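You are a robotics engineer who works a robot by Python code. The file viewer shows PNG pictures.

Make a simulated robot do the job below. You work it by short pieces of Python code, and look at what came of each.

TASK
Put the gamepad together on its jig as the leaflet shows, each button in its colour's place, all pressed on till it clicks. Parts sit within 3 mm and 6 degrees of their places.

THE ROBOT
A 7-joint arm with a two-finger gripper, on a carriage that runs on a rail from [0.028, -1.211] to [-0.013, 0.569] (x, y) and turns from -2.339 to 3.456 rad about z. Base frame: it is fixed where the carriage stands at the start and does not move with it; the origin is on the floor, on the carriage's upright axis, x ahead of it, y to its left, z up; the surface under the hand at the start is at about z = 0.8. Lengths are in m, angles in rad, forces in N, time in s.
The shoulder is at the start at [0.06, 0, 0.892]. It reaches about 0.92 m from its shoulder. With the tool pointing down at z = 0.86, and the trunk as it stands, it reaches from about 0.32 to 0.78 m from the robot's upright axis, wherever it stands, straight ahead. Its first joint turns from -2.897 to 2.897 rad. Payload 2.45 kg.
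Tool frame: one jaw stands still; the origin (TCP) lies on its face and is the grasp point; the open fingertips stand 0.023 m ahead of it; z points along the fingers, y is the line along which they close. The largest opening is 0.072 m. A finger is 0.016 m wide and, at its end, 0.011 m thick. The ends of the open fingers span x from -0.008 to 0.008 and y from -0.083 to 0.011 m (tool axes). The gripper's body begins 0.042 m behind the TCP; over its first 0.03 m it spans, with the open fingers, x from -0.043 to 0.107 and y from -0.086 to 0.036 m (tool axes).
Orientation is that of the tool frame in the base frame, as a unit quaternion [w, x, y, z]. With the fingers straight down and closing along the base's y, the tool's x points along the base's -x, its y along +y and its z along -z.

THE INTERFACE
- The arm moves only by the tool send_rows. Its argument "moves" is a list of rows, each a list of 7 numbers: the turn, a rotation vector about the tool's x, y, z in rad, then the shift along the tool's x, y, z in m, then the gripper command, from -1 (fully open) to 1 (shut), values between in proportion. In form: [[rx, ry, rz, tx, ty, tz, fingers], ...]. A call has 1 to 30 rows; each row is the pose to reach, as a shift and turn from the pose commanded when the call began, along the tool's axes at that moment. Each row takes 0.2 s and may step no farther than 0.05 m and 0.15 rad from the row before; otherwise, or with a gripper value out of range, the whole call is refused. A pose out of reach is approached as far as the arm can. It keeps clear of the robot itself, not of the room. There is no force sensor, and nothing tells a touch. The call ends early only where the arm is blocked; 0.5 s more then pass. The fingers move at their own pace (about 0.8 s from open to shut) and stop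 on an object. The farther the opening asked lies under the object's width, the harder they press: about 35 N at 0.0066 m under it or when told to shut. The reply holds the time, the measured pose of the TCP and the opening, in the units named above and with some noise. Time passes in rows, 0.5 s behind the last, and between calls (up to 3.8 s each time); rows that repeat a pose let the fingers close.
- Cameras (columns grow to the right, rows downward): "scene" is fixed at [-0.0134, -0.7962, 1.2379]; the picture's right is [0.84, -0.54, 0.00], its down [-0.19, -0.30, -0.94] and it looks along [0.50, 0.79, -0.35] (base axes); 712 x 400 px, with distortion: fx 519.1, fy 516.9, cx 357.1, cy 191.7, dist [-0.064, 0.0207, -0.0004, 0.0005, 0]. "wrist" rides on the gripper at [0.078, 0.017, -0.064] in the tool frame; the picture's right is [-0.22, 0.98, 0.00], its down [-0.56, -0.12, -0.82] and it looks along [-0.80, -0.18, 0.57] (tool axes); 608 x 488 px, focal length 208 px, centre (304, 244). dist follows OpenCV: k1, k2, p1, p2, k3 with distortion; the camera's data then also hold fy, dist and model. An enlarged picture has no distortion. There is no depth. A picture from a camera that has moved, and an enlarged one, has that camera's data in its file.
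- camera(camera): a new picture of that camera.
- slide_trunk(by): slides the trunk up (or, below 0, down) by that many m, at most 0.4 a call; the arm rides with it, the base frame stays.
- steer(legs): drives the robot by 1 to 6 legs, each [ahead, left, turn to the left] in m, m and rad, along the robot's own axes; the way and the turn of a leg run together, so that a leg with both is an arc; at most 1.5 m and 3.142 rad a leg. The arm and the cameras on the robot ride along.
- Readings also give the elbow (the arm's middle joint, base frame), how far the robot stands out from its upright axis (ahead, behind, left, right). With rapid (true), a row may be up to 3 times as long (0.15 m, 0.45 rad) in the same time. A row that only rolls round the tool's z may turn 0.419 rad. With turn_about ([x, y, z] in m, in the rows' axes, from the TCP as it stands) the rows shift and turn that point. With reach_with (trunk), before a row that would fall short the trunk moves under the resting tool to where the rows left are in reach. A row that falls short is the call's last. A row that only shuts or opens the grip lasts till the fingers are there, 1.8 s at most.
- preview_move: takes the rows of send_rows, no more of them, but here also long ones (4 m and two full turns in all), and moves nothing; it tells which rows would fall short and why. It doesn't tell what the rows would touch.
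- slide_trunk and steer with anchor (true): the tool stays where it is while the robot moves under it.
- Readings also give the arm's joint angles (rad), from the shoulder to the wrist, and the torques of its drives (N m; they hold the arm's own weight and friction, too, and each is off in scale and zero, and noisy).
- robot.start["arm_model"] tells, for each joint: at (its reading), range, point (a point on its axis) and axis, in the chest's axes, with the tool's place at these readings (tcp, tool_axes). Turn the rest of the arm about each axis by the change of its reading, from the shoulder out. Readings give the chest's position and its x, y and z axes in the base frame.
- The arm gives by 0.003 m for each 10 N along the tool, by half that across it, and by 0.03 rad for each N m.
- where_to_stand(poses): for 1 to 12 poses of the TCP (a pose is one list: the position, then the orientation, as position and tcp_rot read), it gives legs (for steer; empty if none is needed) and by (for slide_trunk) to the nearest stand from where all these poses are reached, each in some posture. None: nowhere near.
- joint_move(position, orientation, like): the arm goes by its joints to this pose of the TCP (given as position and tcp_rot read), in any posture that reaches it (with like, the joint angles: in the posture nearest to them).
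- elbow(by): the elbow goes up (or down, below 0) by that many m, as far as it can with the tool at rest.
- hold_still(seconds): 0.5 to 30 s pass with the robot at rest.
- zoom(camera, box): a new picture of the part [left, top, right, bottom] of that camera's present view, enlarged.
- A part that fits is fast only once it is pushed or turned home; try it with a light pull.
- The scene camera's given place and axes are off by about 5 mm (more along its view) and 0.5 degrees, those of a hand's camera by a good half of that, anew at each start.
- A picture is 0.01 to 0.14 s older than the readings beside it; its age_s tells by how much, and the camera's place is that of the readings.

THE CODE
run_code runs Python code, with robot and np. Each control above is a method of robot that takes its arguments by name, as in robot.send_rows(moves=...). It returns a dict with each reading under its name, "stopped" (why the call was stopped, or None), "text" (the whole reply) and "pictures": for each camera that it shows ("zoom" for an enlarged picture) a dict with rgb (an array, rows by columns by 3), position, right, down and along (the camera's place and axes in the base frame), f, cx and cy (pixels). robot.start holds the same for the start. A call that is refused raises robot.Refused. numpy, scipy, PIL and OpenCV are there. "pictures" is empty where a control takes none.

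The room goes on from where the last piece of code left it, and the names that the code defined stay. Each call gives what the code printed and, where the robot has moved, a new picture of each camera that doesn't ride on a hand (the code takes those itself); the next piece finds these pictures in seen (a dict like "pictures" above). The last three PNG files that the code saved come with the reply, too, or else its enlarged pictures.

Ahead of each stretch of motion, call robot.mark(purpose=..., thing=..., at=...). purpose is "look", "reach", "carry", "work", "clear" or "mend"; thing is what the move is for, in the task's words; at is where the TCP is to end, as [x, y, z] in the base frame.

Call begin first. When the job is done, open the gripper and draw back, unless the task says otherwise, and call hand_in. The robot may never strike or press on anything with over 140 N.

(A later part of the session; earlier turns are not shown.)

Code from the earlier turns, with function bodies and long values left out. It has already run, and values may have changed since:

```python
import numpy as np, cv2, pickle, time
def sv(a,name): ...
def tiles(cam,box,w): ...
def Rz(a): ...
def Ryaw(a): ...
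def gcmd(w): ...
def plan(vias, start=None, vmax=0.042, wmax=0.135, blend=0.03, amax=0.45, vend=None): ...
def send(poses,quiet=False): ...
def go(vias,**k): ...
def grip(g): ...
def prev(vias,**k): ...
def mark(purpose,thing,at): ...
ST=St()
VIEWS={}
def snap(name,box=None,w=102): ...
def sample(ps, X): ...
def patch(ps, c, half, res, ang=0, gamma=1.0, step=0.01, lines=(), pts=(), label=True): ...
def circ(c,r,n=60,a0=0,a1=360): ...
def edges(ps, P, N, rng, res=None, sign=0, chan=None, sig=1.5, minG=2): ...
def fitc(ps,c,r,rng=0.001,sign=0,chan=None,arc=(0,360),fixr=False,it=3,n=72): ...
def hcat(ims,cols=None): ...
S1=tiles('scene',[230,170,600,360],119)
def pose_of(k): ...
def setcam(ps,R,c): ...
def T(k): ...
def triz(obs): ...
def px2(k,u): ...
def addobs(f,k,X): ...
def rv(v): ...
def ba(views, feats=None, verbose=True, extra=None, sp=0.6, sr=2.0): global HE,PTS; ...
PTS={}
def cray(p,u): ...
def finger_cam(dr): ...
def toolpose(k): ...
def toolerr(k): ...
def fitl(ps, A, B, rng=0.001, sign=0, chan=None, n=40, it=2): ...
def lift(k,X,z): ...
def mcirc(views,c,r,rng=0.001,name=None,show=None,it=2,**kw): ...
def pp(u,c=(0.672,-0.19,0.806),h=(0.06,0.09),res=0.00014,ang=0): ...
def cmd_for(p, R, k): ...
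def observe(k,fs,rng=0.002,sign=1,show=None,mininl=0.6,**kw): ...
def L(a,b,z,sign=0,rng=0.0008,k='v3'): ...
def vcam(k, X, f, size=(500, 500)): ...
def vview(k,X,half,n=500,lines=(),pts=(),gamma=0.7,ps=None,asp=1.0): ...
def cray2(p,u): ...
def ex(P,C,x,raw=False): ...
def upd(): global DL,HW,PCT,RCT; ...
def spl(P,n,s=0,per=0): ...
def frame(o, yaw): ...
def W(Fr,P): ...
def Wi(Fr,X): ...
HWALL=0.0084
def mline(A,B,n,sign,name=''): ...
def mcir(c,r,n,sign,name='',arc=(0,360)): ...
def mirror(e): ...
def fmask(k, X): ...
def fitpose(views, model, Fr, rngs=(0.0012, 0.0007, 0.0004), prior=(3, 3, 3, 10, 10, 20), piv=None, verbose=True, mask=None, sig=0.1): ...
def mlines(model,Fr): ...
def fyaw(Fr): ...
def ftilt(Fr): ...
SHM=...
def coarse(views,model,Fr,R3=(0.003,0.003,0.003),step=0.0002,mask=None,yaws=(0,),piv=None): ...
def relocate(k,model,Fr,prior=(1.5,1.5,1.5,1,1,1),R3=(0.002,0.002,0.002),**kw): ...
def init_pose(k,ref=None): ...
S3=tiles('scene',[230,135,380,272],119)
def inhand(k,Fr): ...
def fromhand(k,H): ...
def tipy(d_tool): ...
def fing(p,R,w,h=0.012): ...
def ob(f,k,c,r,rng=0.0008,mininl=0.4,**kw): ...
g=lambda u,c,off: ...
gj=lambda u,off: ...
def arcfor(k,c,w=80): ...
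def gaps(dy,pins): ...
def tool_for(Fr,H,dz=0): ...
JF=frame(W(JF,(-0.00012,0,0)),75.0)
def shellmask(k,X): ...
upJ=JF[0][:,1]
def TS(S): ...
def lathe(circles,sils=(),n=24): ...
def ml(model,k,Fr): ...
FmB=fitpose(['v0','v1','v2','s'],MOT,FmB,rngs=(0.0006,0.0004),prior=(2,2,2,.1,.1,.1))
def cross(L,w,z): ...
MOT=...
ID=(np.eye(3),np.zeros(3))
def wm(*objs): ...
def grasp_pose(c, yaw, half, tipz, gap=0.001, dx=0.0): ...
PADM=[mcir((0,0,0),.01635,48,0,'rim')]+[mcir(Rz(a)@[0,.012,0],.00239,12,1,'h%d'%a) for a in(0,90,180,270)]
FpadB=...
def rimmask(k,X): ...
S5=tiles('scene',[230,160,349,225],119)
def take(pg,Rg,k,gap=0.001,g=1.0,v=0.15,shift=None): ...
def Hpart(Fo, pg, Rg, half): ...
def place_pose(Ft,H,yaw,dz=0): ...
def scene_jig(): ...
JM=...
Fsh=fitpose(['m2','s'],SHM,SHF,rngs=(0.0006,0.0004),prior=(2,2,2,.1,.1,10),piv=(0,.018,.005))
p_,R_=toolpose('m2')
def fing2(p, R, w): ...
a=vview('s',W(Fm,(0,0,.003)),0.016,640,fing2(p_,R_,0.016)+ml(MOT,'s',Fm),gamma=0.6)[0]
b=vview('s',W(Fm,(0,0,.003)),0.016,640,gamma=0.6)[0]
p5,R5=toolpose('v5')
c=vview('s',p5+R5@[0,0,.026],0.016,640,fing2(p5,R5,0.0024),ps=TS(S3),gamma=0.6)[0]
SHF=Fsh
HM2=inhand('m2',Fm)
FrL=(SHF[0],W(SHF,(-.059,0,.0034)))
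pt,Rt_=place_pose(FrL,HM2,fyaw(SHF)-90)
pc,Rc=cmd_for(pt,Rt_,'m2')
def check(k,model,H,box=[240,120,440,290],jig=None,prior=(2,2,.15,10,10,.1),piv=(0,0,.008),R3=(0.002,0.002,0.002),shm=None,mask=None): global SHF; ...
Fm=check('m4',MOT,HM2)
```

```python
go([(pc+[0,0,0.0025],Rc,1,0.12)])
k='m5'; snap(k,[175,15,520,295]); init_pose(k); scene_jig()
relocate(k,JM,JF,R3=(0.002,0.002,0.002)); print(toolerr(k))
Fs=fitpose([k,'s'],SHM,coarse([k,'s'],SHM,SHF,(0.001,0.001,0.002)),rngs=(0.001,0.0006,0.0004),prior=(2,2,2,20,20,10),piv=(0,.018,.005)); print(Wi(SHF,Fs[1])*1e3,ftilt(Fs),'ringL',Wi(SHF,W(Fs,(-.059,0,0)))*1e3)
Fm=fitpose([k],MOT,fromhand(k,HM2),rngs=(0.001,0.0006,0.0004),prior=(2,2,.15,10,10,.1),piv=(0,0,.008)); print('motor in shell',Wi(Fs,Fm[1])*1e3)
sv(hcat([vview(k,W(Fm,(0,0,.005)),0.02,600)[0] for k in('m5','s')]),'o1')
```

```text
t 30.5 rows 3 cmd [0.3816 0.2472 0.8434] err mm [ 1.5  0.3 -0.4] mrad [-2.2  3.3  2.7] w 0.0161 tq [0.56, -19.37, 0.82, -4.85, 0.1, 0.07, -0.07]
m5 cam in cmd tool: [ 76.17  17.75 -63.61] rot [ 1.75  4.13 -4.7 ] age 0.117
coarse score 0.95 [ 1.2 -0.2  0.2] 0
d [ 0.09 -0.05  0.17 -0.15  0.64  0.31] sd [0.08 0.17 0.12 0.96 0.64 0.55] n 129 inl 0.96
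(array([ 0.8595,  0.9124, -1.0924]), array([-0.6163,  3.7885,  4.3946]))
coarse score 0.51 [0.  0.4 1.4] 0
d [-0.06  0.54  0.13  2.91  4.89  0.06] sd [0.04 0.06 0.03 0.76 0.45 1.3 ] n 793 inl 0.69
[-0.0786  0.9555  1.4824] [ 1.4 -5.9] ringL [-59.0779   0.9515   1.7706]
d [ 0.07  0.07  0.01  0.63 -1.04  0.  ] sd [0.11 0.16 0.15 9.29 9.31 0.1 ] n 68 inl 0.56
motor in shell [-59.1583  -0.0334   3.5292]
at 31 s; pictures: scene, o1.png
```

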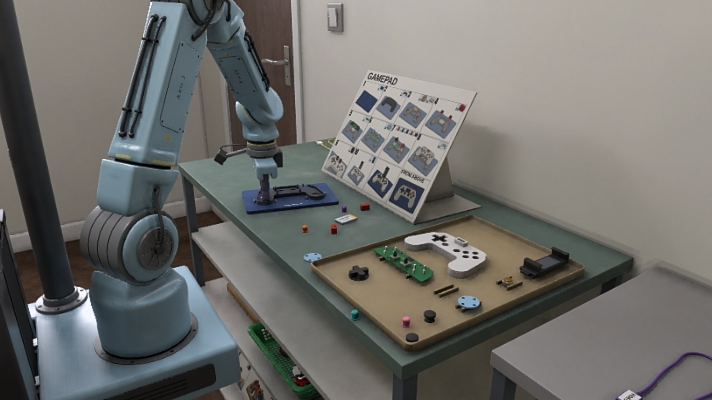

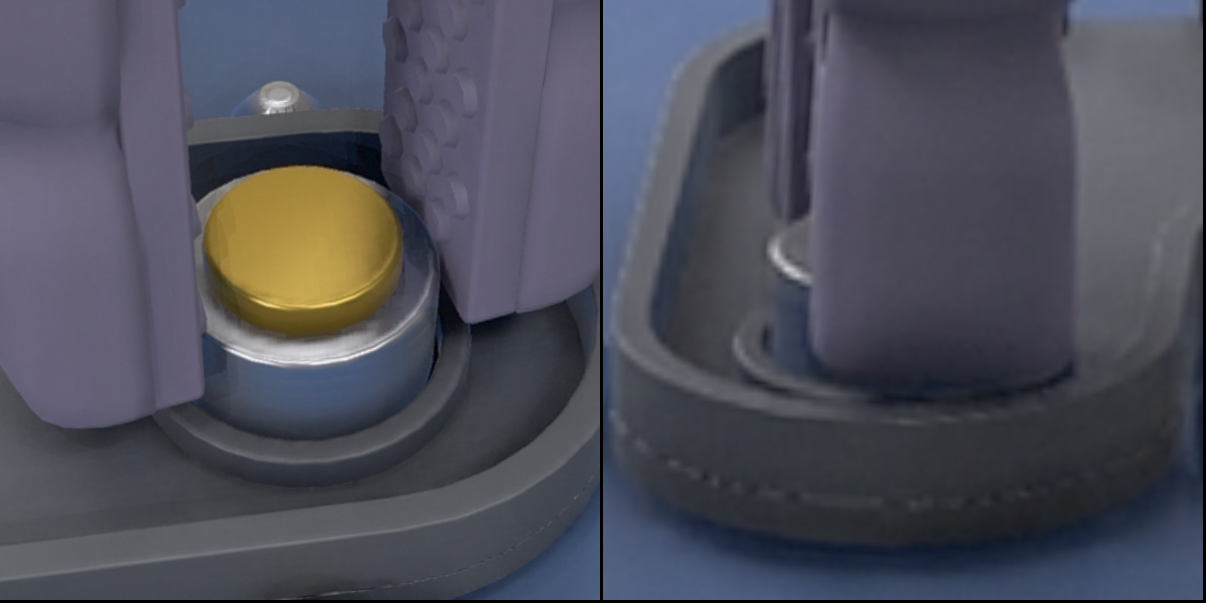

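```python
def release(pc,Rc,w,sh=0.0012,dz=0.0003):
    a=pc+[0,0,dz]
    return [(a,Rc,ST.g),(a,Rc,ST.g),(a+0.3*sh*Rc[:,1],Rc,gcmd(w)),(a+sh*Rc[:,1],Rc,gcmd(w))]
mark('clear','rumble motor',pc+[0,0,0.04])
send(release(pc,Rc,0.024))
pg,Rg=grasp_pose(FmB[1],-88.6,0.009,FmB[1][2]+0.0054,gap=0.0015)
mark('reach','rumble motor',pg)
a=ST.p.copy(); E1=np.array([0.001,0.0,-0.0007])
go([(a+[0,0,0.02]+0.0006*upJ,Rc,ST.g,0.4),(a+[0.02,-0.04,0.06],Ryaw(-20),ST.g),(pg-E1+[-0.015,0.04,0.055],Ryaw(-85),ST.g),(pg-E1+[0,0,0.014],Rg,ST.g,0.5)])
V=snap('m6',[40,70,480,260]); init_pose('m6'); sv(V['full']['rgb'],'l1')
relocate('m6',wm((PADM,FpadB),(MOT,FmB)),ID); print(toolerr('m6'))
sv(patch(T('m6'),W(FmB,(0,0,.0066)),0.03,0.0001,ang=1.4,gamma=0.8,lines=ml(MOT,'m6',FmB)),'o1')
```

```text
t 32.0 rows 4 cmd [0.3819 0.2484 0.8412] err mm [ 0.2 -0.9 -0.5] mrad [-0.2  3.1  4.7] w 0.0242 tq [0.47, -18.92, 0.44, -4.63, 0.1, 0.13, -0.07]
t 36.2 rows 19 cmd [ 0.5854 -0.3064  0.8472] err mm [-0.3  0.5 -1.3] mrad [-0.   2.8  3.9] w 0.0242 tq [0.2, -28.47, -1.93, -6.03, 0.07, 0.01, 0.04]
m6 cam in cmd tool: [ 79.86  17.7  -61.95] rot [ 2.41  0.12 -2.74] age 0.105
coarse score 0.90 [-0.6 -0.4 -0.6] 0
d [ 0.    0.06 -0.02 -0.06 -0.08 -0.11] sd [0.12 0.16 0.18 0.98 0.86 0.76] n 194 inl 0.89
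(array([ 1.1837,  1.9635, -1.4753]), array([0.1217, 2.496 , 2.8488]))
at 36 s; pictures: scene, l1.png, o1.png
```

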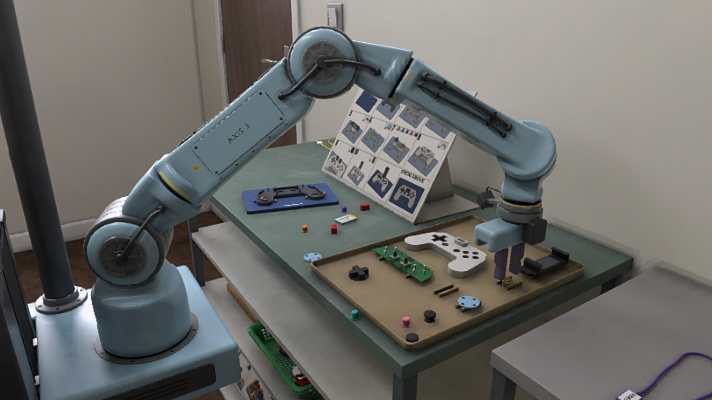

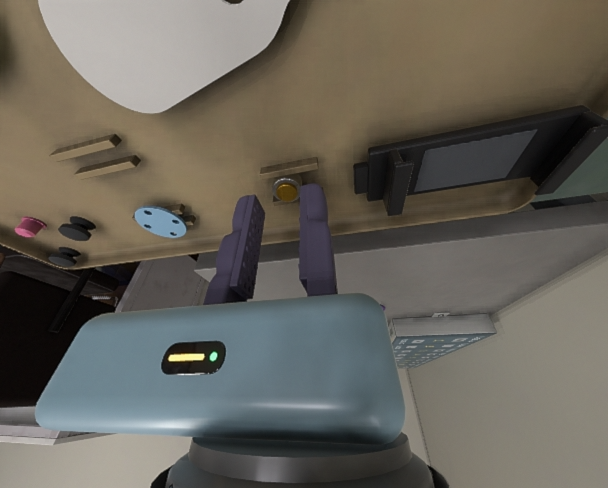

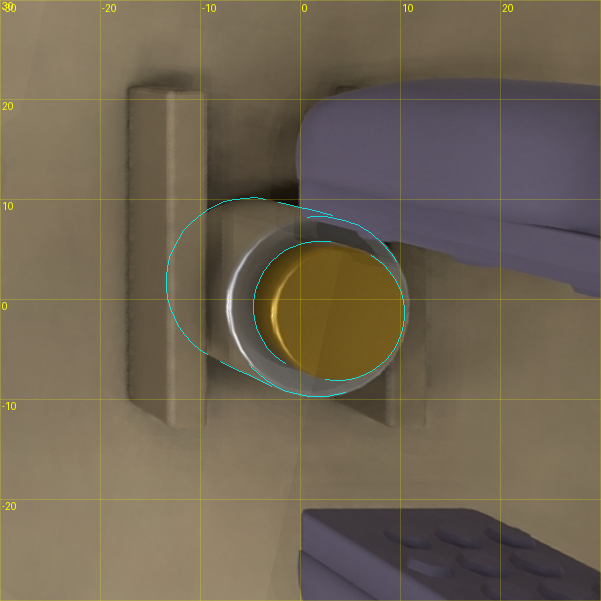

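```python
VIEWS['m6']['tiles']+=tiles('wrist',[440,85,608,225],102)+tiles('wrist',[0,180,102,275],102)
mark('reach','rumble motor',pg)
take(pg,Rg,'m6',gap=0.0015+0.0005)
HM=Hpart(FmB,pg,Rg,0.009); HM[1][1]=-0.0079
FrR=(SHF[0],W(SHF,(.059,0,.0036)))
EJ=np.array([0.0006,0.0002,-0.0007])
pt,Rt_=place_pose(FrR,HM,fyaw(SHF)-90,0.006)
mark('carry','rumble motor',pt-[0,0,0.006])
a=ST.p.copy()
go([(a+[0,0,0.022],ST.R,1,0.4),(a+[-0.015,0.05,0.06],Ryaw(-82),1),(pt-EJ+[0,-0.035,0.045],Ryaw(-18),1),(pt-EJ,Rt_,1,0.4)])
k='m7'; snap(k,[150,0,520,260]); init_pose(k); scene_jig()
relocate(k,wm((JM,JF)),ID,prior=(1.5,1.5,1.5,1,1,1),verbose=2); print(toolerr(k))
SHF=fitpose([k,'s'],SHM,coarse([k,'s'],SHM,SHF,(0.0012,0.0012,0),yaws=(-0.5,0,0.5)),rngs=(0.0006,0.0004),prior=(2,2,.1,.1,.1,10),piv=(0,.018,.005)); print(Wi(JF,SHF[1])*1e3,fyaw(SHF))
Fm=fitpose([k],MOT,fromhand(k,HM),rngs=(0.001,0.0006,0.0004),prior=(2,2,.15,10,10,.1),piv=(0,0,.008))
print('motor in shell',Wi(SHF,Fm[1])*1e3,'in hand',inhand(k,Fm)[1]*1e3,HM[1]*1e3)
sv(hcat([vview(q,W(Fm,(0,0,.003)),0.02,600,ml(MOT,q,Fm)+mlines(SHM,SHF))[0] for q in(k,'s')]),'o1')
```

```text
t 37.6 rows 4 cmd [ 0.5834 -0.3084  0.834 ] err mm [ 0.  -0.4 -0.3] mrad [-1.3  1.1 -1.8] w 0.0154 tq [0.16, -29.1, -1.99, -6.17, -0.08, 0.12, -0.01]
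t 41.9 rows 19 cmd [0.4948 0.217  0.8467] err mm [-0.4 -0.7 -0.3] mrad [-1.7  2.2 -3. ] w 0.0154 tq [0.5, -23.16, 0.46, -5.27, 0.07, 0.02, -0.07]
m7 cam in cmd tool: [ 77.75  18.56 -62.95] rot [1.82 2.67 3.59] age 0.11
coarse score 0.45 [ 0.6  0.2 -0.2] 0
d [-0.12 -0.05  0.02  0.07 -0.03 -0.19] sd [0.23 0.17 0.11 0.95 0.96 0.9 ] n 66 inl 0.98
   m7 bot 22 / 46 med -0.00 inl 1.00
   m7 right 21 / 21 med -0.00 inl 0.95
   m7 top 23 / 50 med -0.00 inl 1.00
(array([ 0.0096,  0.7927, -1.1237]), array([-1.149 ,  3.0805, -3.3967]))
coarse score 0.53 [-0.4  0.4  0. ] 0
d [ 0.11 -0.11  0.   -0.    0.    2.6 ] sd [0.04 0.06 0.03 0.1  0.1  1.22] n 679 inl 0.76
[-0.2336 -0.0289  0.471 ] 75.38763448264928
d [-1.14  0.21 -0.01 -1.12 -1.66 -0.  ] sd [0.16 0.12 0.15 9.26 9.13 0.1 ] n 64 inl 0.67
motor in shell [57.3037  0.1761  9.1789] in hand [ 1.1245 -7.668  28.4139] [-0.  -7.9 28.4]
at 42 s; pictures: scene, o1.png
```

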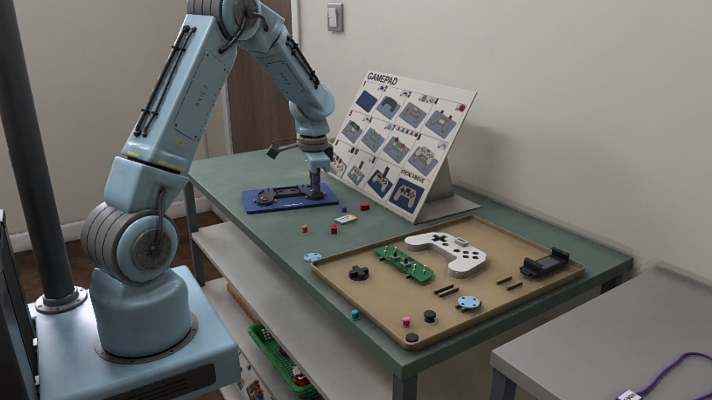

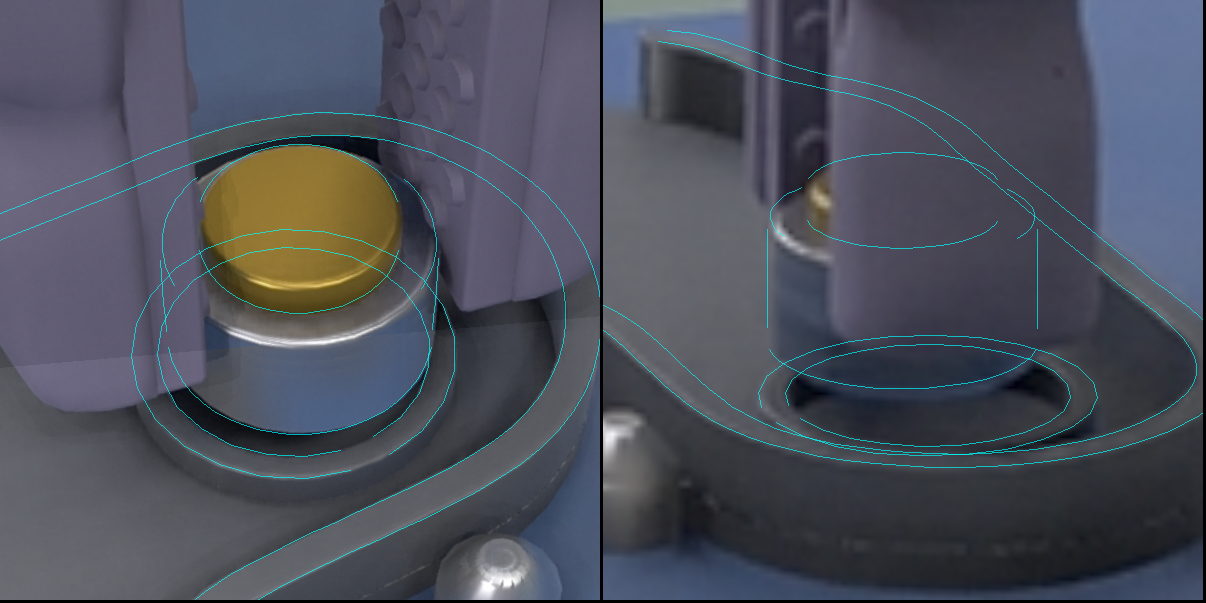

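```python
HM2=inhand(k,Fm); HM2[1][0]-=0.00015
FrR=(SHF[0],W(SHF,(.059,0,.0037)))
pt,Rt_=place_pose(FrR,HM2,fyaw(SHF)-90); pc,Rc=cmd_for(pt,Rt_,k)
mark('work','rumble motor',pc)
def press(pc,Rc,h,over,v=0.07):
    return send(plan([(pc+[0,0,h],Rc,ST.g,v),(pc-[0,0,over],Rc,ST.g,v)],blend=0.002))
press(pc,Rc,0.004,0.007)
Fm=check('m8',MOT,HM2,box=[200,60,440,240])
sv(hcat([vview(q,W(Fm,(0,0,.005)),0.02,500,ml(MOT,q,Fm))[0] for q in('m8','s')]),'o1')
```

```text
t 43.0 rows 5 cmd [0.4961 0.2165 0.8343] err mm [-1.3  0.3  6.5] mrad [ 2.3 -1.4 -1. ] w 0.0154 tq [-0.4, -12.46, -0.07, -2.17, -0.07, -0.28, 0.04]
m8 cam in cmd tool: [ 78.07  17.   -69.69] rot [-4.13 -0.34  2.  ] age 0.095
coarse score 0.30 [ 0.2 -0.8 -0.4] 0
d [-0.01 -0.13  0.15  0.01  0.07  0.12] sd [0.16 0.13 0.2  0.94 0.98 0.95] n 181 inl 0.87
d [-0.25 -0.01  0.01  0.07 -1.24  0.  ] sd [0.16 0.12 0.15 9.15 8.98 0.1 ] n 62 inl 0.60
err (array([-0.0885,  0.8526,  5.8213]), array([ 3.907 , -1.4233, -2.1134])) 
part in shell [58.7474  0.1995  3.6016] yaw -1.33 tilt [-7.  -3.2] in hand [ 1.2144 -7.6713 28.408 ] tip [59.9462  7.8525  9.0389]
at 43 s; pictures: scene, o1.png
```

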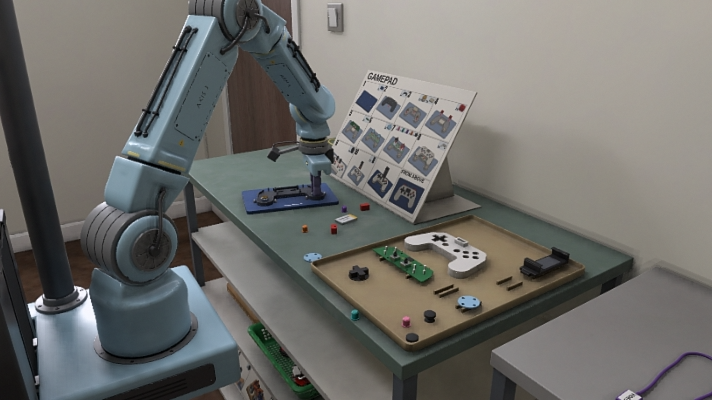

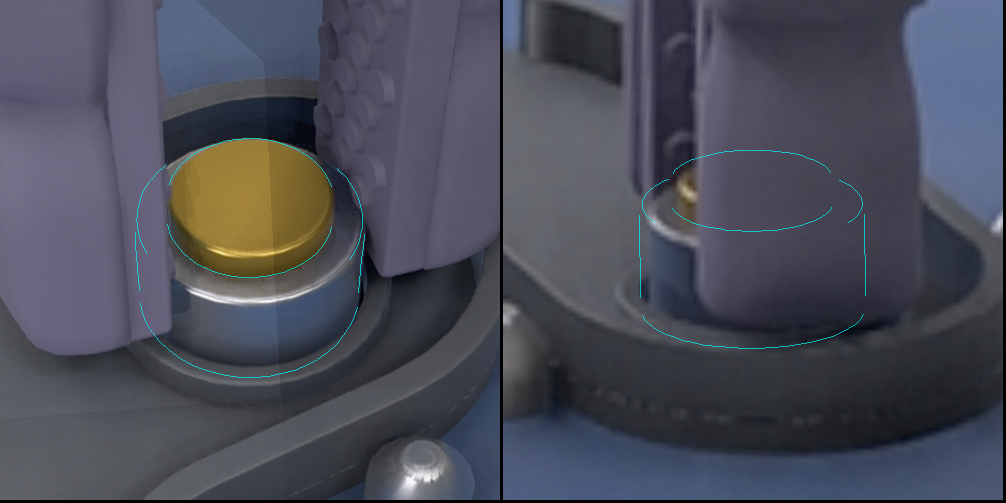

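```python
def pull(pc,Rc,h=0.002,at=(0,0.04,0),model=None):
    go([(pc+[0,0,h],Rc,ST.g,0.12)])
    scene_jig(); m=model or SHM
    Fs=fitpose(['s'],m,coarse(['s'],m,SHF,(0.0012,0,0.002)),rngs=(0.001,0.0006,0.0004),prior=(2,0.3,2,20,20,10),piv=(0,.018,.005))
    print('shell rose (mm) at the part:',np.round(Wi(SHF,W(Fs,at))*1e3-np.array(at)*1e3,2),'tilt',ftilt(Fs))
    return Fs
pull(pc,Rc,at=(.059,0,0))
VIEWS['s']['tiles']=S1
cb=np.array([0.494,0.0675,0.805])
sv(hcat([patch(T(k),cb,(0.03,0.025),0.00012,ang=7,gamma=0.9) for k in('v0','s','m1')]),'o1')
sv(patch(T('m2'),W(SHF,(0,.042,.0053)),(0.032,0.058),0.0001,ang=fyaw(SHF),gamma=0.6,step=0.005),'o2')
sv(hcat([vview(k,cb,0.026,500)[0] for k in('s','v6')]),'o3')
```

```text
t 43.8 rows 2 cmd [0.4961 0.2165 0.8433] err mm [ 0.3 -1.2 -0.8] mrad [ 0.1 -3.1 -1. ] w 0.0154 tq [0.31, -23.29, 0.49, -5.71, -0.02, 0.19, -0.02]
coarse score 0.61 [0.2 0.  0.8] 0
d [-0.04 -0.01  0.02 -0.49 -1.49  0.03] sd [0.07 0.28 0.11 0.85 0.82 2.28] n 462 inl 0.73
shell rose (mm) at the part: [ 0.17 -0.01  0.92] tilt [-3.9 -0.9]
at 44 s; pictures: scene, o1.png, o2.png, o3.png
```

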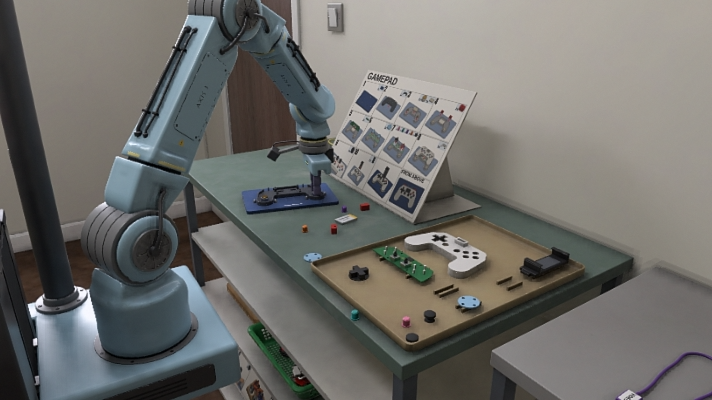

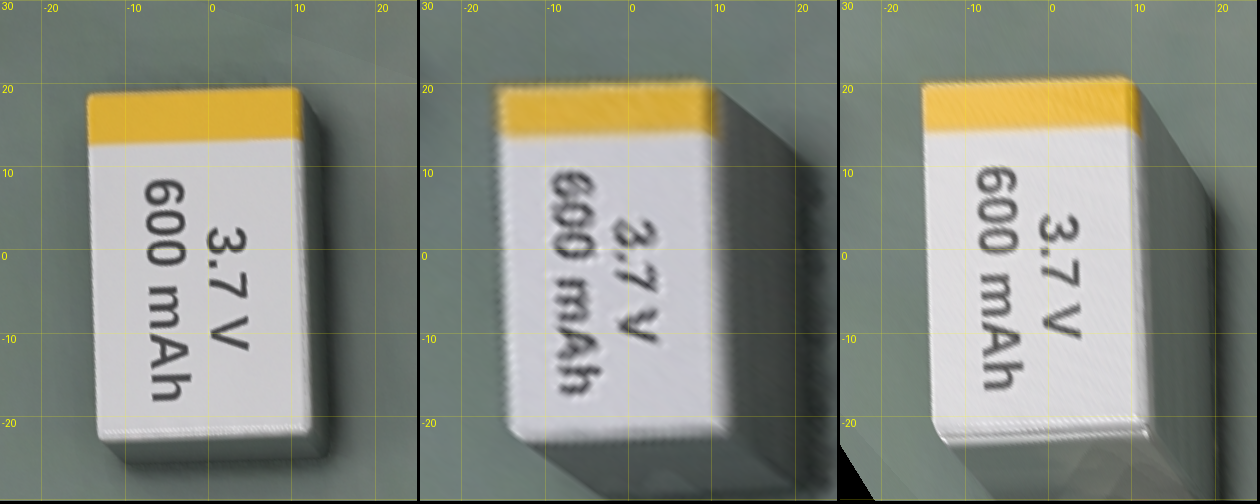

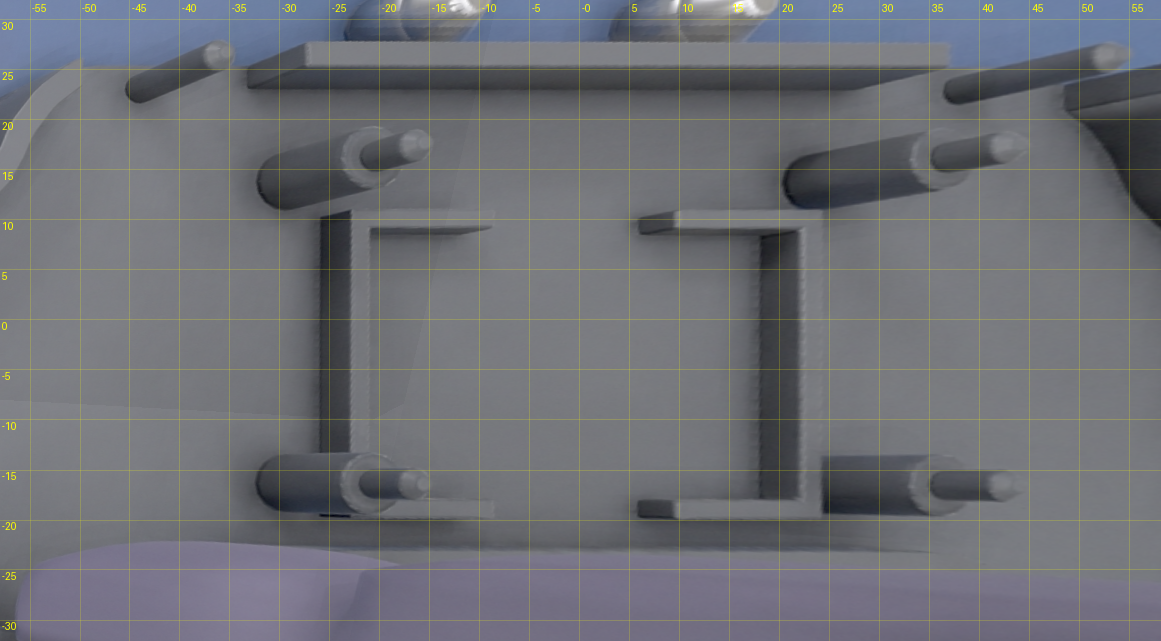

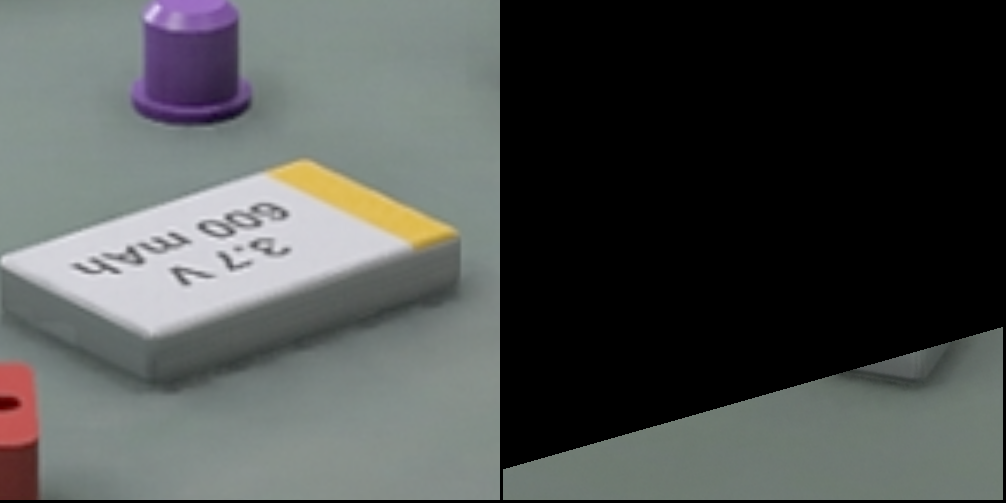

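```python
def rect(a,b,z,m=0.002,n=12,sg=0):
    return [mline((-a+m,b,z),(a-m,b,z),n,sg,'T'),mline((a,b-m,z),(a,-b+m,z),n,sg,'R'),mline((a-m,-b,z),(-a+m,-b,z),n,sg,'B'),mline((-a,-b+m,z),(-a,b-m,z),n,sg,'L')]
BATM=rect(0.0208,0.0128,0)+[mline((0.0147,0.011,0),(0.0147,-0.011,0),12,(0.3,0.0,-0.9),'stripe')]
FB_=frame((0.4925,0.0685,0.8058),98.8); FB_=coarse(['v0','s','m1'],BATM,FB_,(0.002,0.002,0.001),yaws=(-1,0,1)); FB_=fitpose(['v0','s','m1'],BATM,FB_,rngs=(0.0006,0.0004),prior=(2,2,2,.1,.1,30),verbose=2); print(FB_[1],fyaw(FB_))
for nm,A,B,sg in (('L',(-.0215,.03,.0053),(-.0215,.05,.0053),0),('R',(.0215,.03,.0053),(.0215,.05,.0053),0),('T',(.011,.0515,.0053),(.019,.0515,.0053),0),('B',(.011,.0243,.0053),(.019,.0243,.0053),0)):
    o=fitl(T('m2'),W(Fsh,A),W(Fsh,B),0.0006); print(nm,Wi(Fsh,o['A'])*1e3,Wi(Fsh,o['B'])*1e3,o['inl'])
# posts, seen from several sides
def postview(k,Fs,P_,half=0.009): return vview(k,W(Fs,P_),half,300,lines=[W(Fs,circ(np.array(P_)*[1,1,0]+[0,0,z],r)) for r,z in rz],gamma=0.55)[0]
VIEWS['s']['tiles']=S5; ims=[]
rz=[(.003,.0027),(.003,.0101),(.0015,.0101),(.0015,.0138),(.0007,.0148)]
for P_ in ((-.027,.057,.009),(.027,.057,.009)): ims+=[postview(k,Fs,P_) for k,Fs in (('m2',Fsh),('s',Fsh))]
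rz=[(.0014,.0027),(.0014,.0115),(.0007,.0123)]
for P_ in ((-.042,.0655,.008),(.042,.0655,.008)): ims+=[postview(k,Fs,P_) for k,Fs in (('m2',Fsh),('s',Fsh))]
sv(hcat(ims,4),'o1')
VIEWS['s']['tiles']=S1
t1=PTS['t1']; 
sv(hcat([patch(T('v0'),t1,0.016,0.00008,gamma=0.8,step=0.005),patch(T('v0'),(0.562,0.1,t1[2]),0.016,0.00008,gamma=0.8,step=0.005),patch(T('s'),(0.562,0.1,t1[2]),0.016,0.00008,gamma=0.8,step=0.005),vview('s',t1-[0,0,.006],0.016,400)[0],vview('s',(0.562,0.1,t1[2]-.006),0.016,400)[0],vview('m1',t1-[0,0,.006],0.016,400)[0]],3),'o2')
```

```text
coarse score 0.94 [-0.6 -0.4 -0.2] 0
d [ 0.07  0.17  0.06 -0.    0.    5.91] sd [0.13 0.11 0.08 0.1  0.1  5.99] n 180 inl 0.66
   v0 T 12 / 12 med -0.01 inl 0.92
   v0 R 12 / 12 med -0.10 inl 0.67
   v0 B 12 / 12 med -0.12 inl 0.50
   v0 L 12 / 12 med -0.04 inl 0.58
   v0 stripe 12 / 12 med -0.13 inl 0.33
   s T 12 / 12 med 0.05 inl 1.00
   s R 12 / 12 med 0.03 inl 1.00
   s B 12 / 12 med -0.07 inl 0.50
   s L 12 / 12 med -0.14 inl 0.08
   s stripe 12 / 12 med 0.11 inl 0.75
   m1 T 12 / 12 med -0.16 inl 0.17
   m1 R 12 / 12 med -0.03 inl 1.00
   m1 B 12 / 12 med 0.14 inl 0.42
   m1 L 12 / 12 med 0.03 inl 0.92
   m1 stripe 12 / 12 med 0.02 inl 1.00
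[0.492  0.0682 0.8057] 99.13875715405759
L [-21.3505  30.       5.2997] [-21.4071  50.       5.2998] 1.0
R [21.5758 30.      5.2998] [21.4284 50.      5.3001] 0.95
T [11.     51.5251  5.2999] [19.     51.5231  5.2999] 1.0
B [11.     24.4458  5.2997] [19.     24.3786  5.2998] 1.0
at 44 s; pictures: o1.png, o2.png
```

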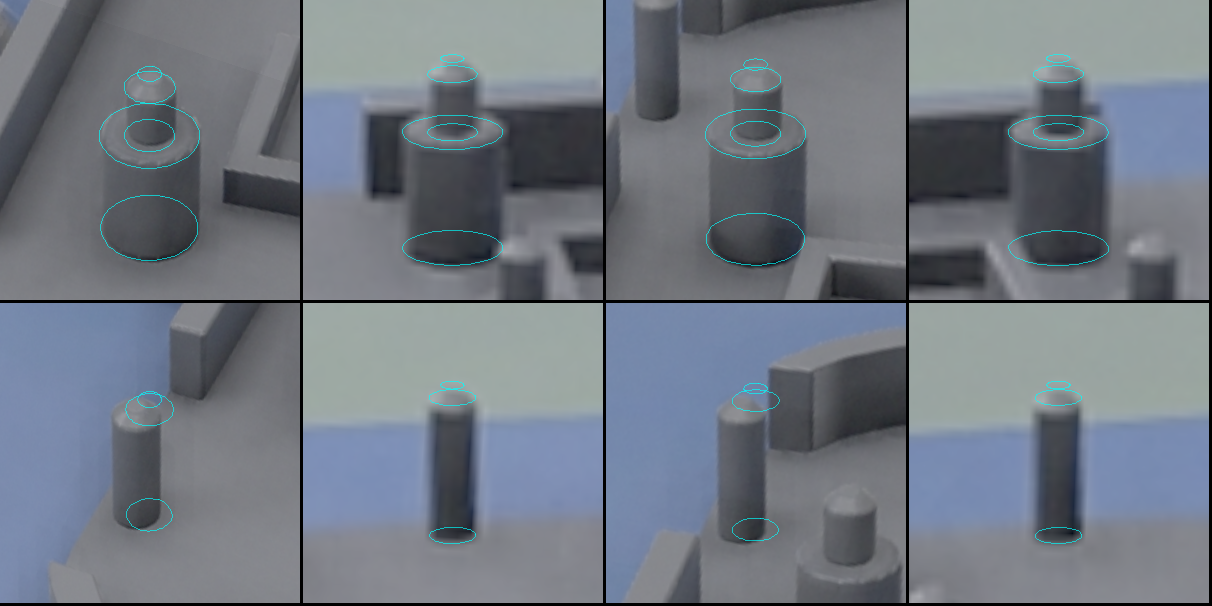

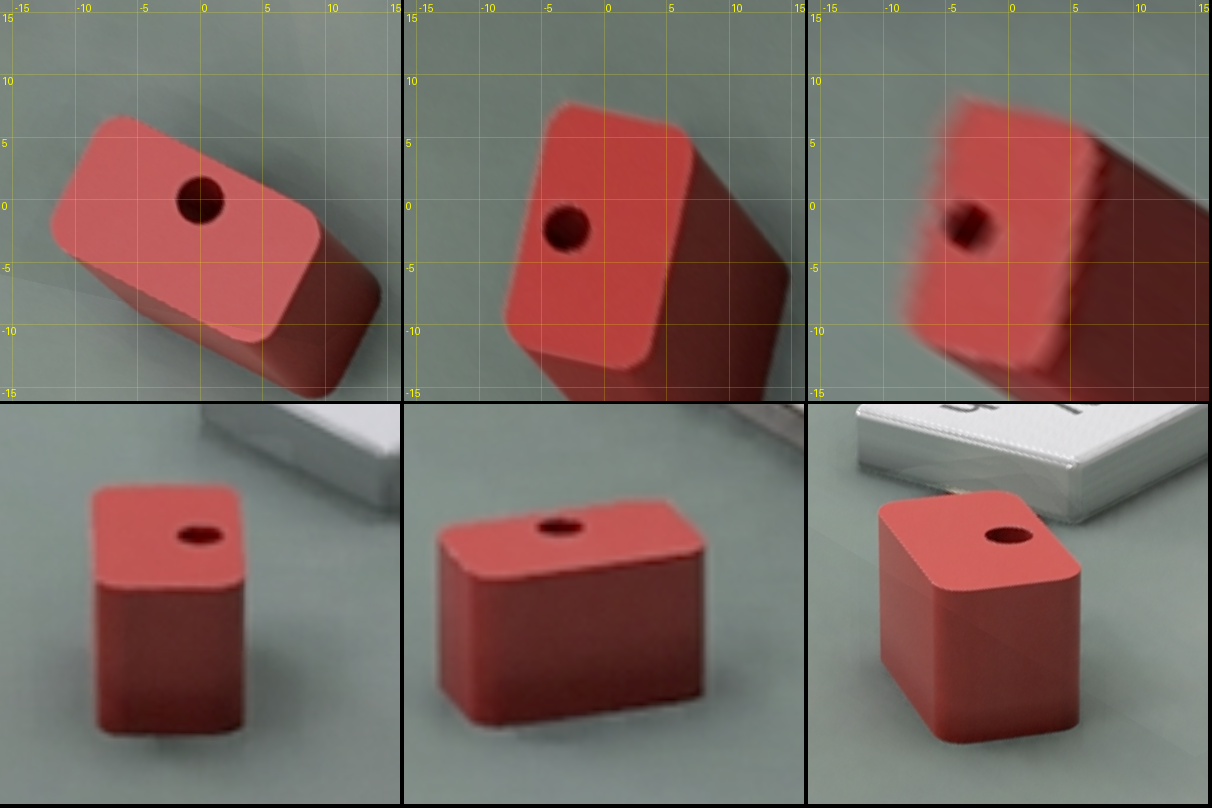

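```python
mark('clear','rumble motor',pc+[0,0,0.04])
send(release(pc,Rc,0.024,sh=0.0013,dz=0.0002))
by=fyaw(FB_)-180
pg,Rg=grasp_pose(FB_[1],by,0.021,FB_[1][2]-0.0029,gap=0.0015,dx=-0.0025)
mark('reach','battery',pg)
a=ST.p.copy(); E0=np.array([0.0007,0.0007,-0.0008])
go([(a+[0,0,0.022]+0.0006*upJ,Rc,ST.g,0.4),(a+[0.003,-0.025,0.045],Ryaw(-25),gcmd(0.049)),(pg-E0+[0,0.015,0.05],Ryaw(by+5),gcmd(0.049)),(pg-E0+[0,0,0.014],Rg,gcmd(0.049),0.5)])
k='b1'; V=snap(k,[40,40,500,260]); init_pose(k); sv(V['full']['rgb'],'l1')
```

```text
t 45.1 rows 4 cmd [0.4964 0.2177 0.8415] err mm [-0.4 -0.9  0.4] mrad [ 2.3 -1.4 -1. ] w 0.0237 tq [-0.3, -22.42, 0.34, -5.62, -0.07, 0.22, 0.0]
t 48.1 rows 13 cmd [0.5126 0.0735 0.8406] err mm [-0.8 -1.   1.2] mrad [ 0.  0. -1.] w 0.0482 tq [0.09, -21.46, -0.84, -5.34, -0.04, 0.31, -0.05]
b1 cam in cmd tool: [ 80.3   18.05 -65.04] rot [ 0.22  1.02 -1.72] age 0.099
at 48 s; pictures: scene, l1.png
```

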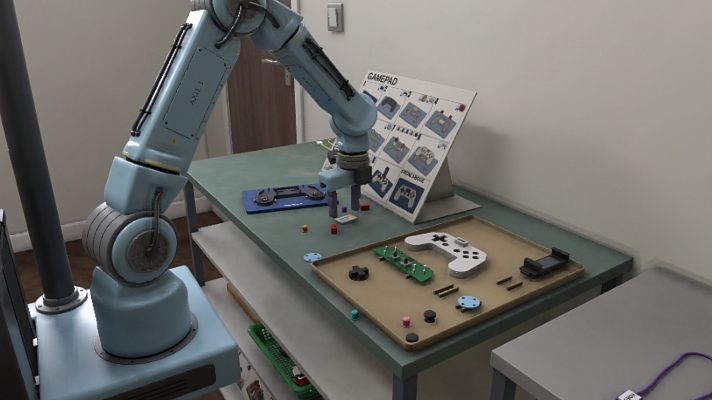

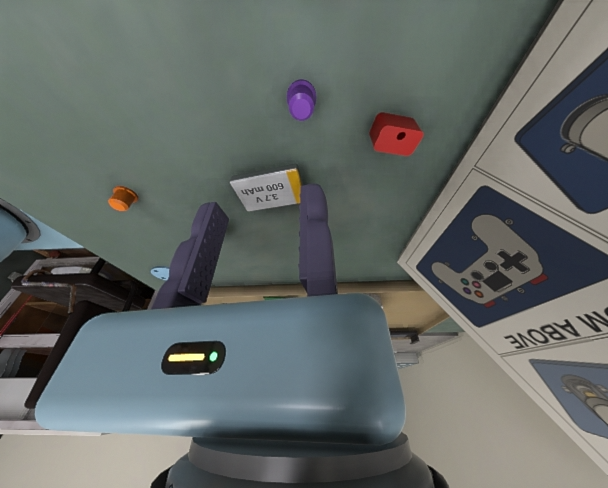

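```python
VIEWS['s']['tiles']=S1
RED=(-0.9,0.4,0.2)
TRM=[mline((-.007,.0086,0),(.007,.0086,0),14,0,'T'),mline((.010,.006,0),(.010,-.001,0),8,0,'R'),mline((.007,-.0034,0),(-.007,-.0034,0),14,0,'B'),mline((-.010,-.001,0),(-.010,.006,0),8,0,'L'),mcir((0,0,0),.00191,16,1,'h')]
FT1=frame(PTS['t1'],152.6); FT1=fitpose(['v0','s','m1'],TRM,coarse(['v0','s','m1'],TRM,FT1,(0.001,0.001,0),yaws=(-2,-1,0,1,2)),rngs=(0.0006,0.0004),prior=(2,2,2,.1,.1,50),verbose=2); print(FT1[1],fyaw(FT1))
FT2=frame((0.5598,0.103,PTS['t1'][2]),-101.5); FT2=fitpose(['v0','s'],TRM,coarse(['v0','s'],TRM,FT2,(0.001,0.001,0),yaws=(-2,-1,0,1,2)),rngs=(0.0006,0.0004),prior=(2,2,.1,.1,.1,50)); print(FT2[1],fyaw(FT2))
relocate(k,wm((TRM,FT2),(BATM,FB_)),ID); print(toolerr(k))
cP=np.array([0.5125,0.1135,0.7997]); cO=np.array([0.395,0.066,0.7997])
rz=[(6.75,0),(6.75,1.5),(5.4,1.5),(5.4,12),(4,13.5)]
def bv(k,c,ps=None): return vview(k,c+[0,0,.007],0.011,400,lines=[circ(c+[0,0,z*1e-3],r*1e-3) for r,z in rz],ps=ps,gamma=0.8)[0]
sv(hcat([bv('b1',cP),bv('s',cP),bv('v0',cP),bv('b1',cO),bv('s',cO),bv('v0',cO)],3),'o1')
```

```text
coarse score 0.98 [-0.2  0.   0. ] 0
d [ 0.24 -0.02 -0.08 -0.   -0.    0.41] sd [0.1  0.04 0.07 0.1  0.1  9.28] n 180 inl 0.94
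   v0 T 14 / 14 med 0.00 inl 1.00
   v0 R 8 / 8 med 0.02 inl 1.00
   v0 B 14 / 14 med -0.03 inl 1.00
   v0 L 8 / 8 med 0.01 inl 1.00
   v0 h 16 / 16 med 0.00 inl 1.00
   s T 14 / 14 med -0.08 inl 0.64
   s R 8 / 8 med 0.06 inl 1.00
   s B 14 / 14 med -0.02 inl 0.79
   s L 8 / 8 med -0.06 inl 1.00
   s h 16 / 16 med -0.03 inl 0.94
   m1 T 14 / 14 med -0.00 inl 0.93
   m1 R 8 / 8 med -0.00 inl 1.00
   m1 B 14 / 14 med 0.04 inl 1.00
   m1 L 8 / 8 med 0.05 inl 1.00
   m1 h 16 / 16 med -0.04 inl 1.00
[0.4447 0.0321 0.8124] 152.62353935109627
coarse score 0.96 [0.2 0.  0. ] -2
d [-0.05  0.07  0.03  0.    0.    7.33] sd [ 0.09  0.11  0.08  0.1   0.1  15.61] n 120 inl 0.90
[0.5596 0.103  0.8125] -103.07986654533718
coarse score 0.81 [0.2 1.4 0.6] 0
d [ 0.17 -0.01 -0.04  0.09 -0.12 -0.23] sd [0.15 0.14 0.16 0.98 0.96 0.92] n 96 inl 0.86
(array([0.3224, 0.8633, 0.3344]), array([0.8788, 0.5038, 1.949 ]))
at 48 s; pictures: o1.png
```

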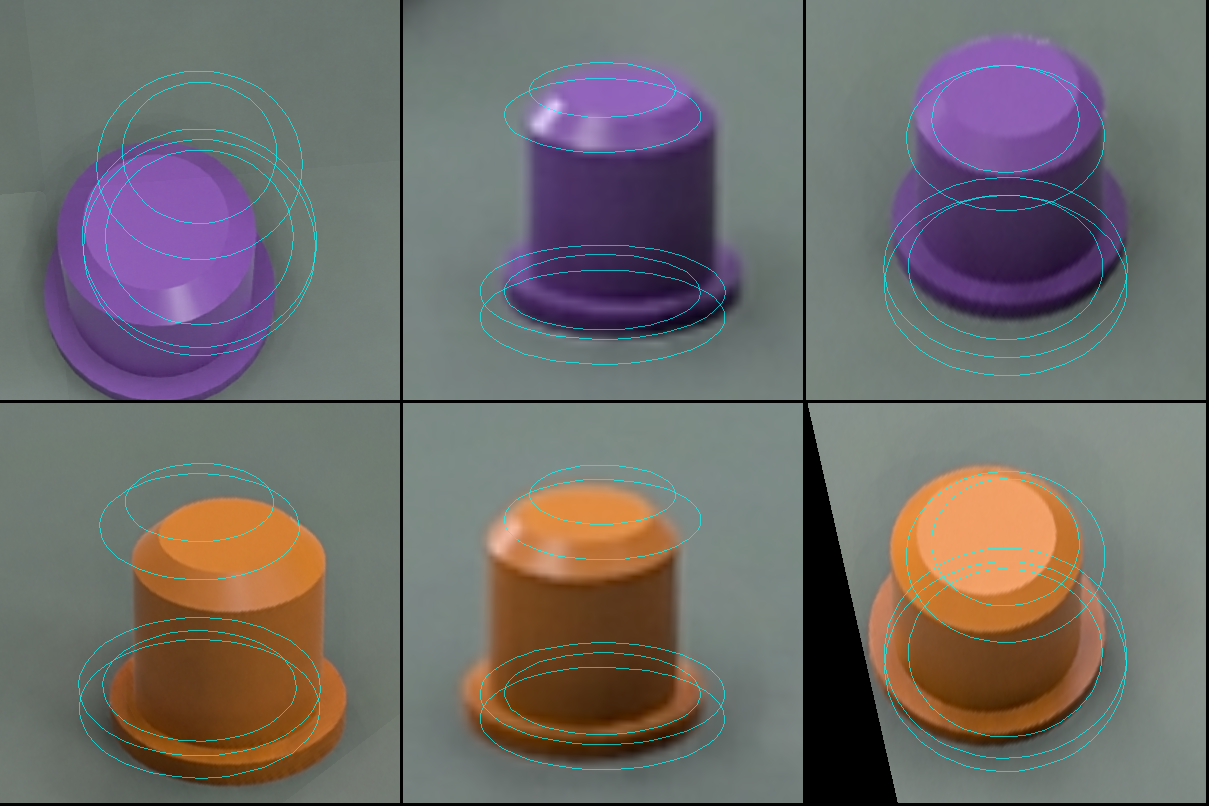

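```python
BTM=lathe([(3.8,12,'all',0),(5.2,10.5,'near',0),(6.5,0,'near',0),(6.5,1.25,'near',0)],[(5.2,3,10,0)])
FBt={}
for nm,c in (('purple',cP+[0.0025,0.003,0]),('orange',cO+[-0.0012,0.001,0])):
    F_=coarse(['b1','s','v0'],BTM,frame(c,0),(0.003,0.003,0.0006)); FBt[nm]=fitpose(['b1','s','v0'],BTM,F_,rngs=(0.0006,0.0004),prior=(2,2,2,.1,.1,.1),verbose=2 if nm=='orange' else 1); print(FBt[nm][1])
relocate(k,wm((TRM,FT2),(BATM,FB_),(BTM,FBt['purple']),(BTM,FBt['orange'])),ID,R3=None); print(toolerr(k))
FB1=fitpose([k],BATM,FB_,rngs=(0.0006,0.0004),prior=(2,2,.02,.1,.1,30))
mark('reach','battery',pg)
take(pg,Rg,k,gap=0.002)
HB=(Rg.T@FB_[0],Rg.T@(FB_[1]-pg)); HB[1][1]=0.001-0.021
def tgt(u,v,z,rot=0): return (SHF[0]@Rz(rot),W(SHF,np.array([u,v,z])*1e-3))
scene_jig(); SHF=fitpose(['s'],SHM,coarse(['s'],SHM,SHF,(0.0012,0.0012,0),yaws=(-0.5,0,0.5)),rngs=(0.0006,0.0004),prior=(2,2,.02,.1,.1,10),piv=(0,.018,.005)); print(Wi(JF,SHF[1])*1e3,fyaw(SHF))
pt,Rt_=tool_for(tgt(0,37.95,8.6),HB,0.0065)
mark('carry','battery',pt-[0,0,0.0065])
a=ST.p.copy()
go([(a+[0,0,0.022],ST.R,1,0.4),(a+[-0.008,0.035,0.05],Ryaw(by-4),1),(pt-E0+[0.006,-0.025,0.035],Rt_,1),(pt-E0,Rt_,1,0.4)])
k='b2'; V=snap(k,[60,40,500,290]); init_pose(k); sv(V['full']['rgb'],'l1')
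```

```text
coarse score 0.92 [0.2 0.2 0. ] 0
d [-0.03  0.08 -0.11  0.    0.   -0.  ] sd [0.04 0.04 0.05 0.1  0.1  0.1 ] n 320 inl 0.82
[0.5153 0.1163 0.7996]
coarse score 0.91 [-0.8  0.8 -0.2] 0
d [0.08 0.04 0.03 0.   0.   0.  ] sd [0.04 0.04 0.04 0.1  0.1  0.1 ] n 320 inl 0.87
   b1 c3.8_12.0 24 / 24 med 0.02 inl 0.92
   b1 c5.2_10.5 24 / 24 med 0.02 inl 0.96
   b1 c6.5_0.0 24 / 24 med 0.01 inl 1.00
   b1 c6.5_1.2 24 / 24 med -0.14 inl 0.46
   b1 s5.2_-1 6 / 6 med 0.02 inl 0.83
   b1 s5.2_1 6 / 6 med -0.01 inl 1.00
   s c3.8_12.0 24 / 24 med 0.03 inl 0.83
   s c5.2_10.5 24 / 24 med 0.10 inl 0.75
   s c6.5_0.0 24 / 24 med 0.08 inl 0.96
   s c6.5_1.2 24 / 24 med -0.03 inl 0.92
   s s5.2_-1 6 / 6 med -0.13 inl 0.50
   s s5.2_1 6 / 6 med 0.00 inl 0.67
   v0 c3.8_12.0 24 / 24 med -0.01 inl 1.00
   v0 c5.2_10.5 24 / 24 med -0.00 inl 1.00
   v0 c6.5_0.0 21 / 24 med -0.02 inl 0.76
   v0 c6.5_1.2 24 / 24 med -0.04 inl 0.96
   v0 s5.2_-1 5 / 6 med 0.02 inl 1.00
   v0 s5.2_1 6 / 6 med -0.01 inl 0.83
[0.3946 0.0677 0.7995]
d [-0.03 -0.    0.02  0.07 -0.09  0.24] sd [0.1  0.1  0.12 0.96 0.7  0.49] n 308 inl 0.84
(array([0.3294, 0.861 , 0.3237]), array([0.8123, 0.5964, 1.7096]))
d [ 0.    0.32  0.   -0.    0.   -2.19] sd [0.1  0.11 0.02 0.1  0.1  7.27] n 39 inl 0.67
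t 50.0 rows 5 cmd [0.5112 0.073  0.8254] err mm [ 0.3 -0.9 -0.4] mrad [0.8 0.6 2.3] w 0.0409 tq [0.07, -21.74, -0.68, -4.94, 0.04, 0.18, -0.02]
coarse score 0.72 [ 0.2 -0.8  0. ] -0.5
d [-0.02 -0.05 -0.   -0.01  0.   -1.42] sd [0.05 0.09 0.02 0.1  0.1  1.51] n 499 inl 0.76
[-0.0787 -0.8774  0.4691] 74.80644865530157
t 52.5 rows 10 cmd [0.4652 0.2572 0.8441] err mm [ 1.1 -1.  -0.2] mrad [-3.7 -1.5 -0.2] w 0.0409 tq [-0.17, -21.95, -0.96, -5.62, 0.09, 0.26, -0.04]
b2 cam in cmd tool: [ 77.77  18.73 -62.71] rot [ 0.09 -2.42 -1.9 ] age 0.12
at 52 s; pictures: scene, l1.png
```

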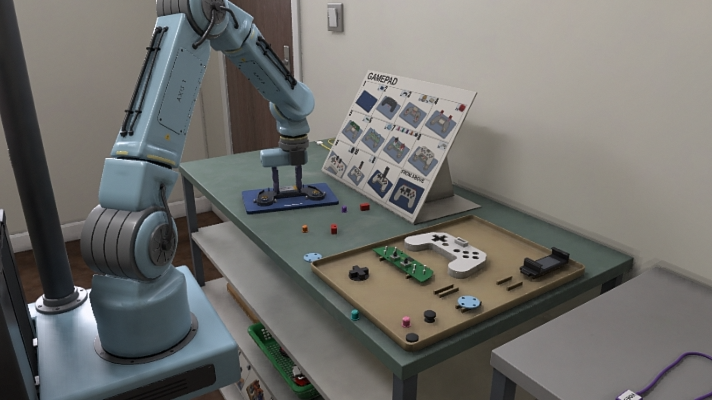

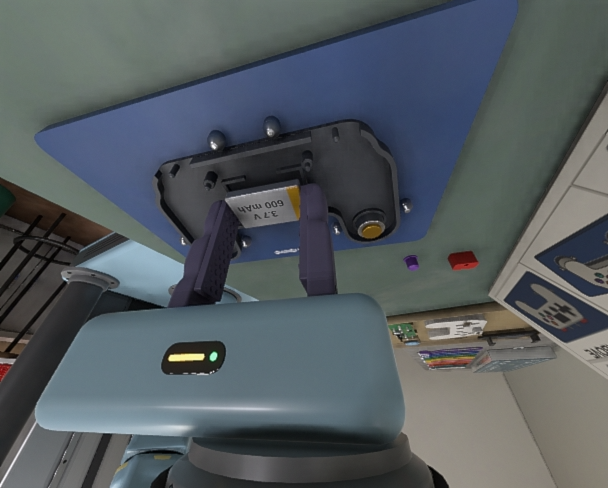

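```python
SHM2=[e for e in SHM if not e[3].startswith('r') and not e[3].startswith('t')]+[mline((-.028,.0662,HWALL),(.028,.0662,HWALL),25,1,'tin'),mline((-.028,.0686,HWALL),(.028,.0686,HWALL),25,0,'tout')]
def jmask(k,X):
    if k=='s': return np.ones(len(X),bool)
    Y=Wi(JF,lift(k,X,JF[1][2]+0.012)); onj=np.abs(X[:,2]-JF[1][2])<1e-4
    return ~(onj&(np.abs(Y[:,0])<0.083)&(Y[:,1]>-0.025)&(Y[:,1]<0.071))
def locate(k,shm,verbose=1,jig=True):
    global SHF
    init_pose(k); scene_jig()
    relocate(k,wm((JM,JF),(shm,SHF)),ID,mask=jmask,rngs=(0.0008,),verbose=0)
    if jig: relocate(k,wm((JM,JF)),ID,mask=jmask,R3=None,prior=(.6,.6,.6,.8,.8,.8),rngs=(0.001,0.0006,0.0004),verbose=verbose)
    SHF=fitpose([k,'s'],shm,coarse([k,'s'],shm,SHF,(0.0012,0.0012,0),yaws=(-0.5,0,0.5),piv=(0,.03,0)),rngs=(0.0006,0.0004),prior=(2,2,.02,.1,.1,10),piv=(0,.018,.005),verbose=verbose)
    relocate(k,wm((shm,SHF)),ID,R3=None,prior=(.3,.3,.15,.5,.5,.5),verbose=verbose)
    print('err',toolerr(k),'shell',Wi(JF,SHF[1])*1e3,'%.2f'%fyaw(SHF))
def part(k,model,H,views=None,prior=(2,2,.2,10,10,20),piv=(0,0,0),R3=(0.002,0.002,0),yaws=(0,),verbose=1,mask=None):
    views=views or [k]; Fm=fromhand(k,H)
    if R3: Fm=coarse(views,model,Fm,R3,yaws=yaws,mask=mask)
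    Fm=fitpose(views,model,Fm,rngs=(0.0006,0.0004,0.0004),prior=prior,piv=piv,verbose=verbose,mask=mask); p,R=toolpose(k)
    print('part in shell',Wi(SHF,Fm[1])*1e3,'yaw %.2f'%(fyaw(Fm)-fyaw(SHF)),'tilt',np.round(SHF[0].T@Fm[0][:,2]*1e3,1)[:2],'in hand',inhand(k,Fm)[1]*1e3,'was',H[1]*1e3,'tip',Wi(SHF,p+R@[0,0,.023])*1e3)
    return Fm
def both(k,model,Fm,half=0.02,c=(0,0,0),extra=(),name='o1',n=600,gamma=0.7):
    sv(hcat([vview(q,W(Fm,c),half,n,(ml(model,q,Fm) if model else [])+list(extra),gamma=gamma)[0] for q in(k,'s')]),name)
locate(k,SHM2)
Fm=part(k,BATM,HB,verbose=2)
pocket=[W(SHF,np.array([(-21.45,24.4,5.3),(21.45,24.4,5.3),(21.45,51.5,5.3),(-21.45,51.5,5.3),(-21.45,24.4,5.3)])*1e-3)]
both(k,BATM,Fm,0.032,(0,0,-.004),pocket)
```

```text
coarse score 0.66 [1.  0.4 0.2] 0
d [-0.2  -0.21 -0.14 -0.11 -0.02 -0.23] sd [0.16 0.11 0.11 0.63 0.68 0.7 ] n 120 inl 0.94
coarse score 0.75 [0.2 0.2 0. ] 0
d [-0.08  0.01 -0.   -0.01  0.    0.23] sd [0.03 0.04 0.02 0.1  0.1  1.07] n 768 inl 0.69
d [ 0.08  0.11  0.13 -0.09  0.16  0.05] sd [0.08 0.08 0.07 0.44 0.45 0.47] n 343 inl 0.71
err (array([ 0.5199, -1.344 , -1.3515]), array([-1.604 , -0.8215,  0.908 ])) shell [ 0.0422 -0.6668  0.4671] 74.82
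coarse score 0.78 [-1.  -0.2  0. ] 0
d [-0.23  0.29  0.02 -4.59  0.42  2.47] sd [0.11 0.23 0.2  7.82 8.63 8.72] n 36 inl 0.75
   b2 T 11 / 12 med 0.24 inl 0.45
   b2 R 1 / 1 med 0.27 inl 0.00
   b2 B 10 / 10 med 0.05 inl 1.00
   b2 L 2 / 2 med -0.26 inl 0.00
   b2 stripe 12 / 12 med -0.01 inl 1.00
part in shell [-0.9418 35.7778 14.5508] yaw 0.18 tilt [-0.8  5.9] in hand [ -2.4096 -21.2299  20.0823] was [ -2.5 -20.   20.1] tip [20.29   38.1982 11.6557]
at 52 s; pictures: o1.png
```

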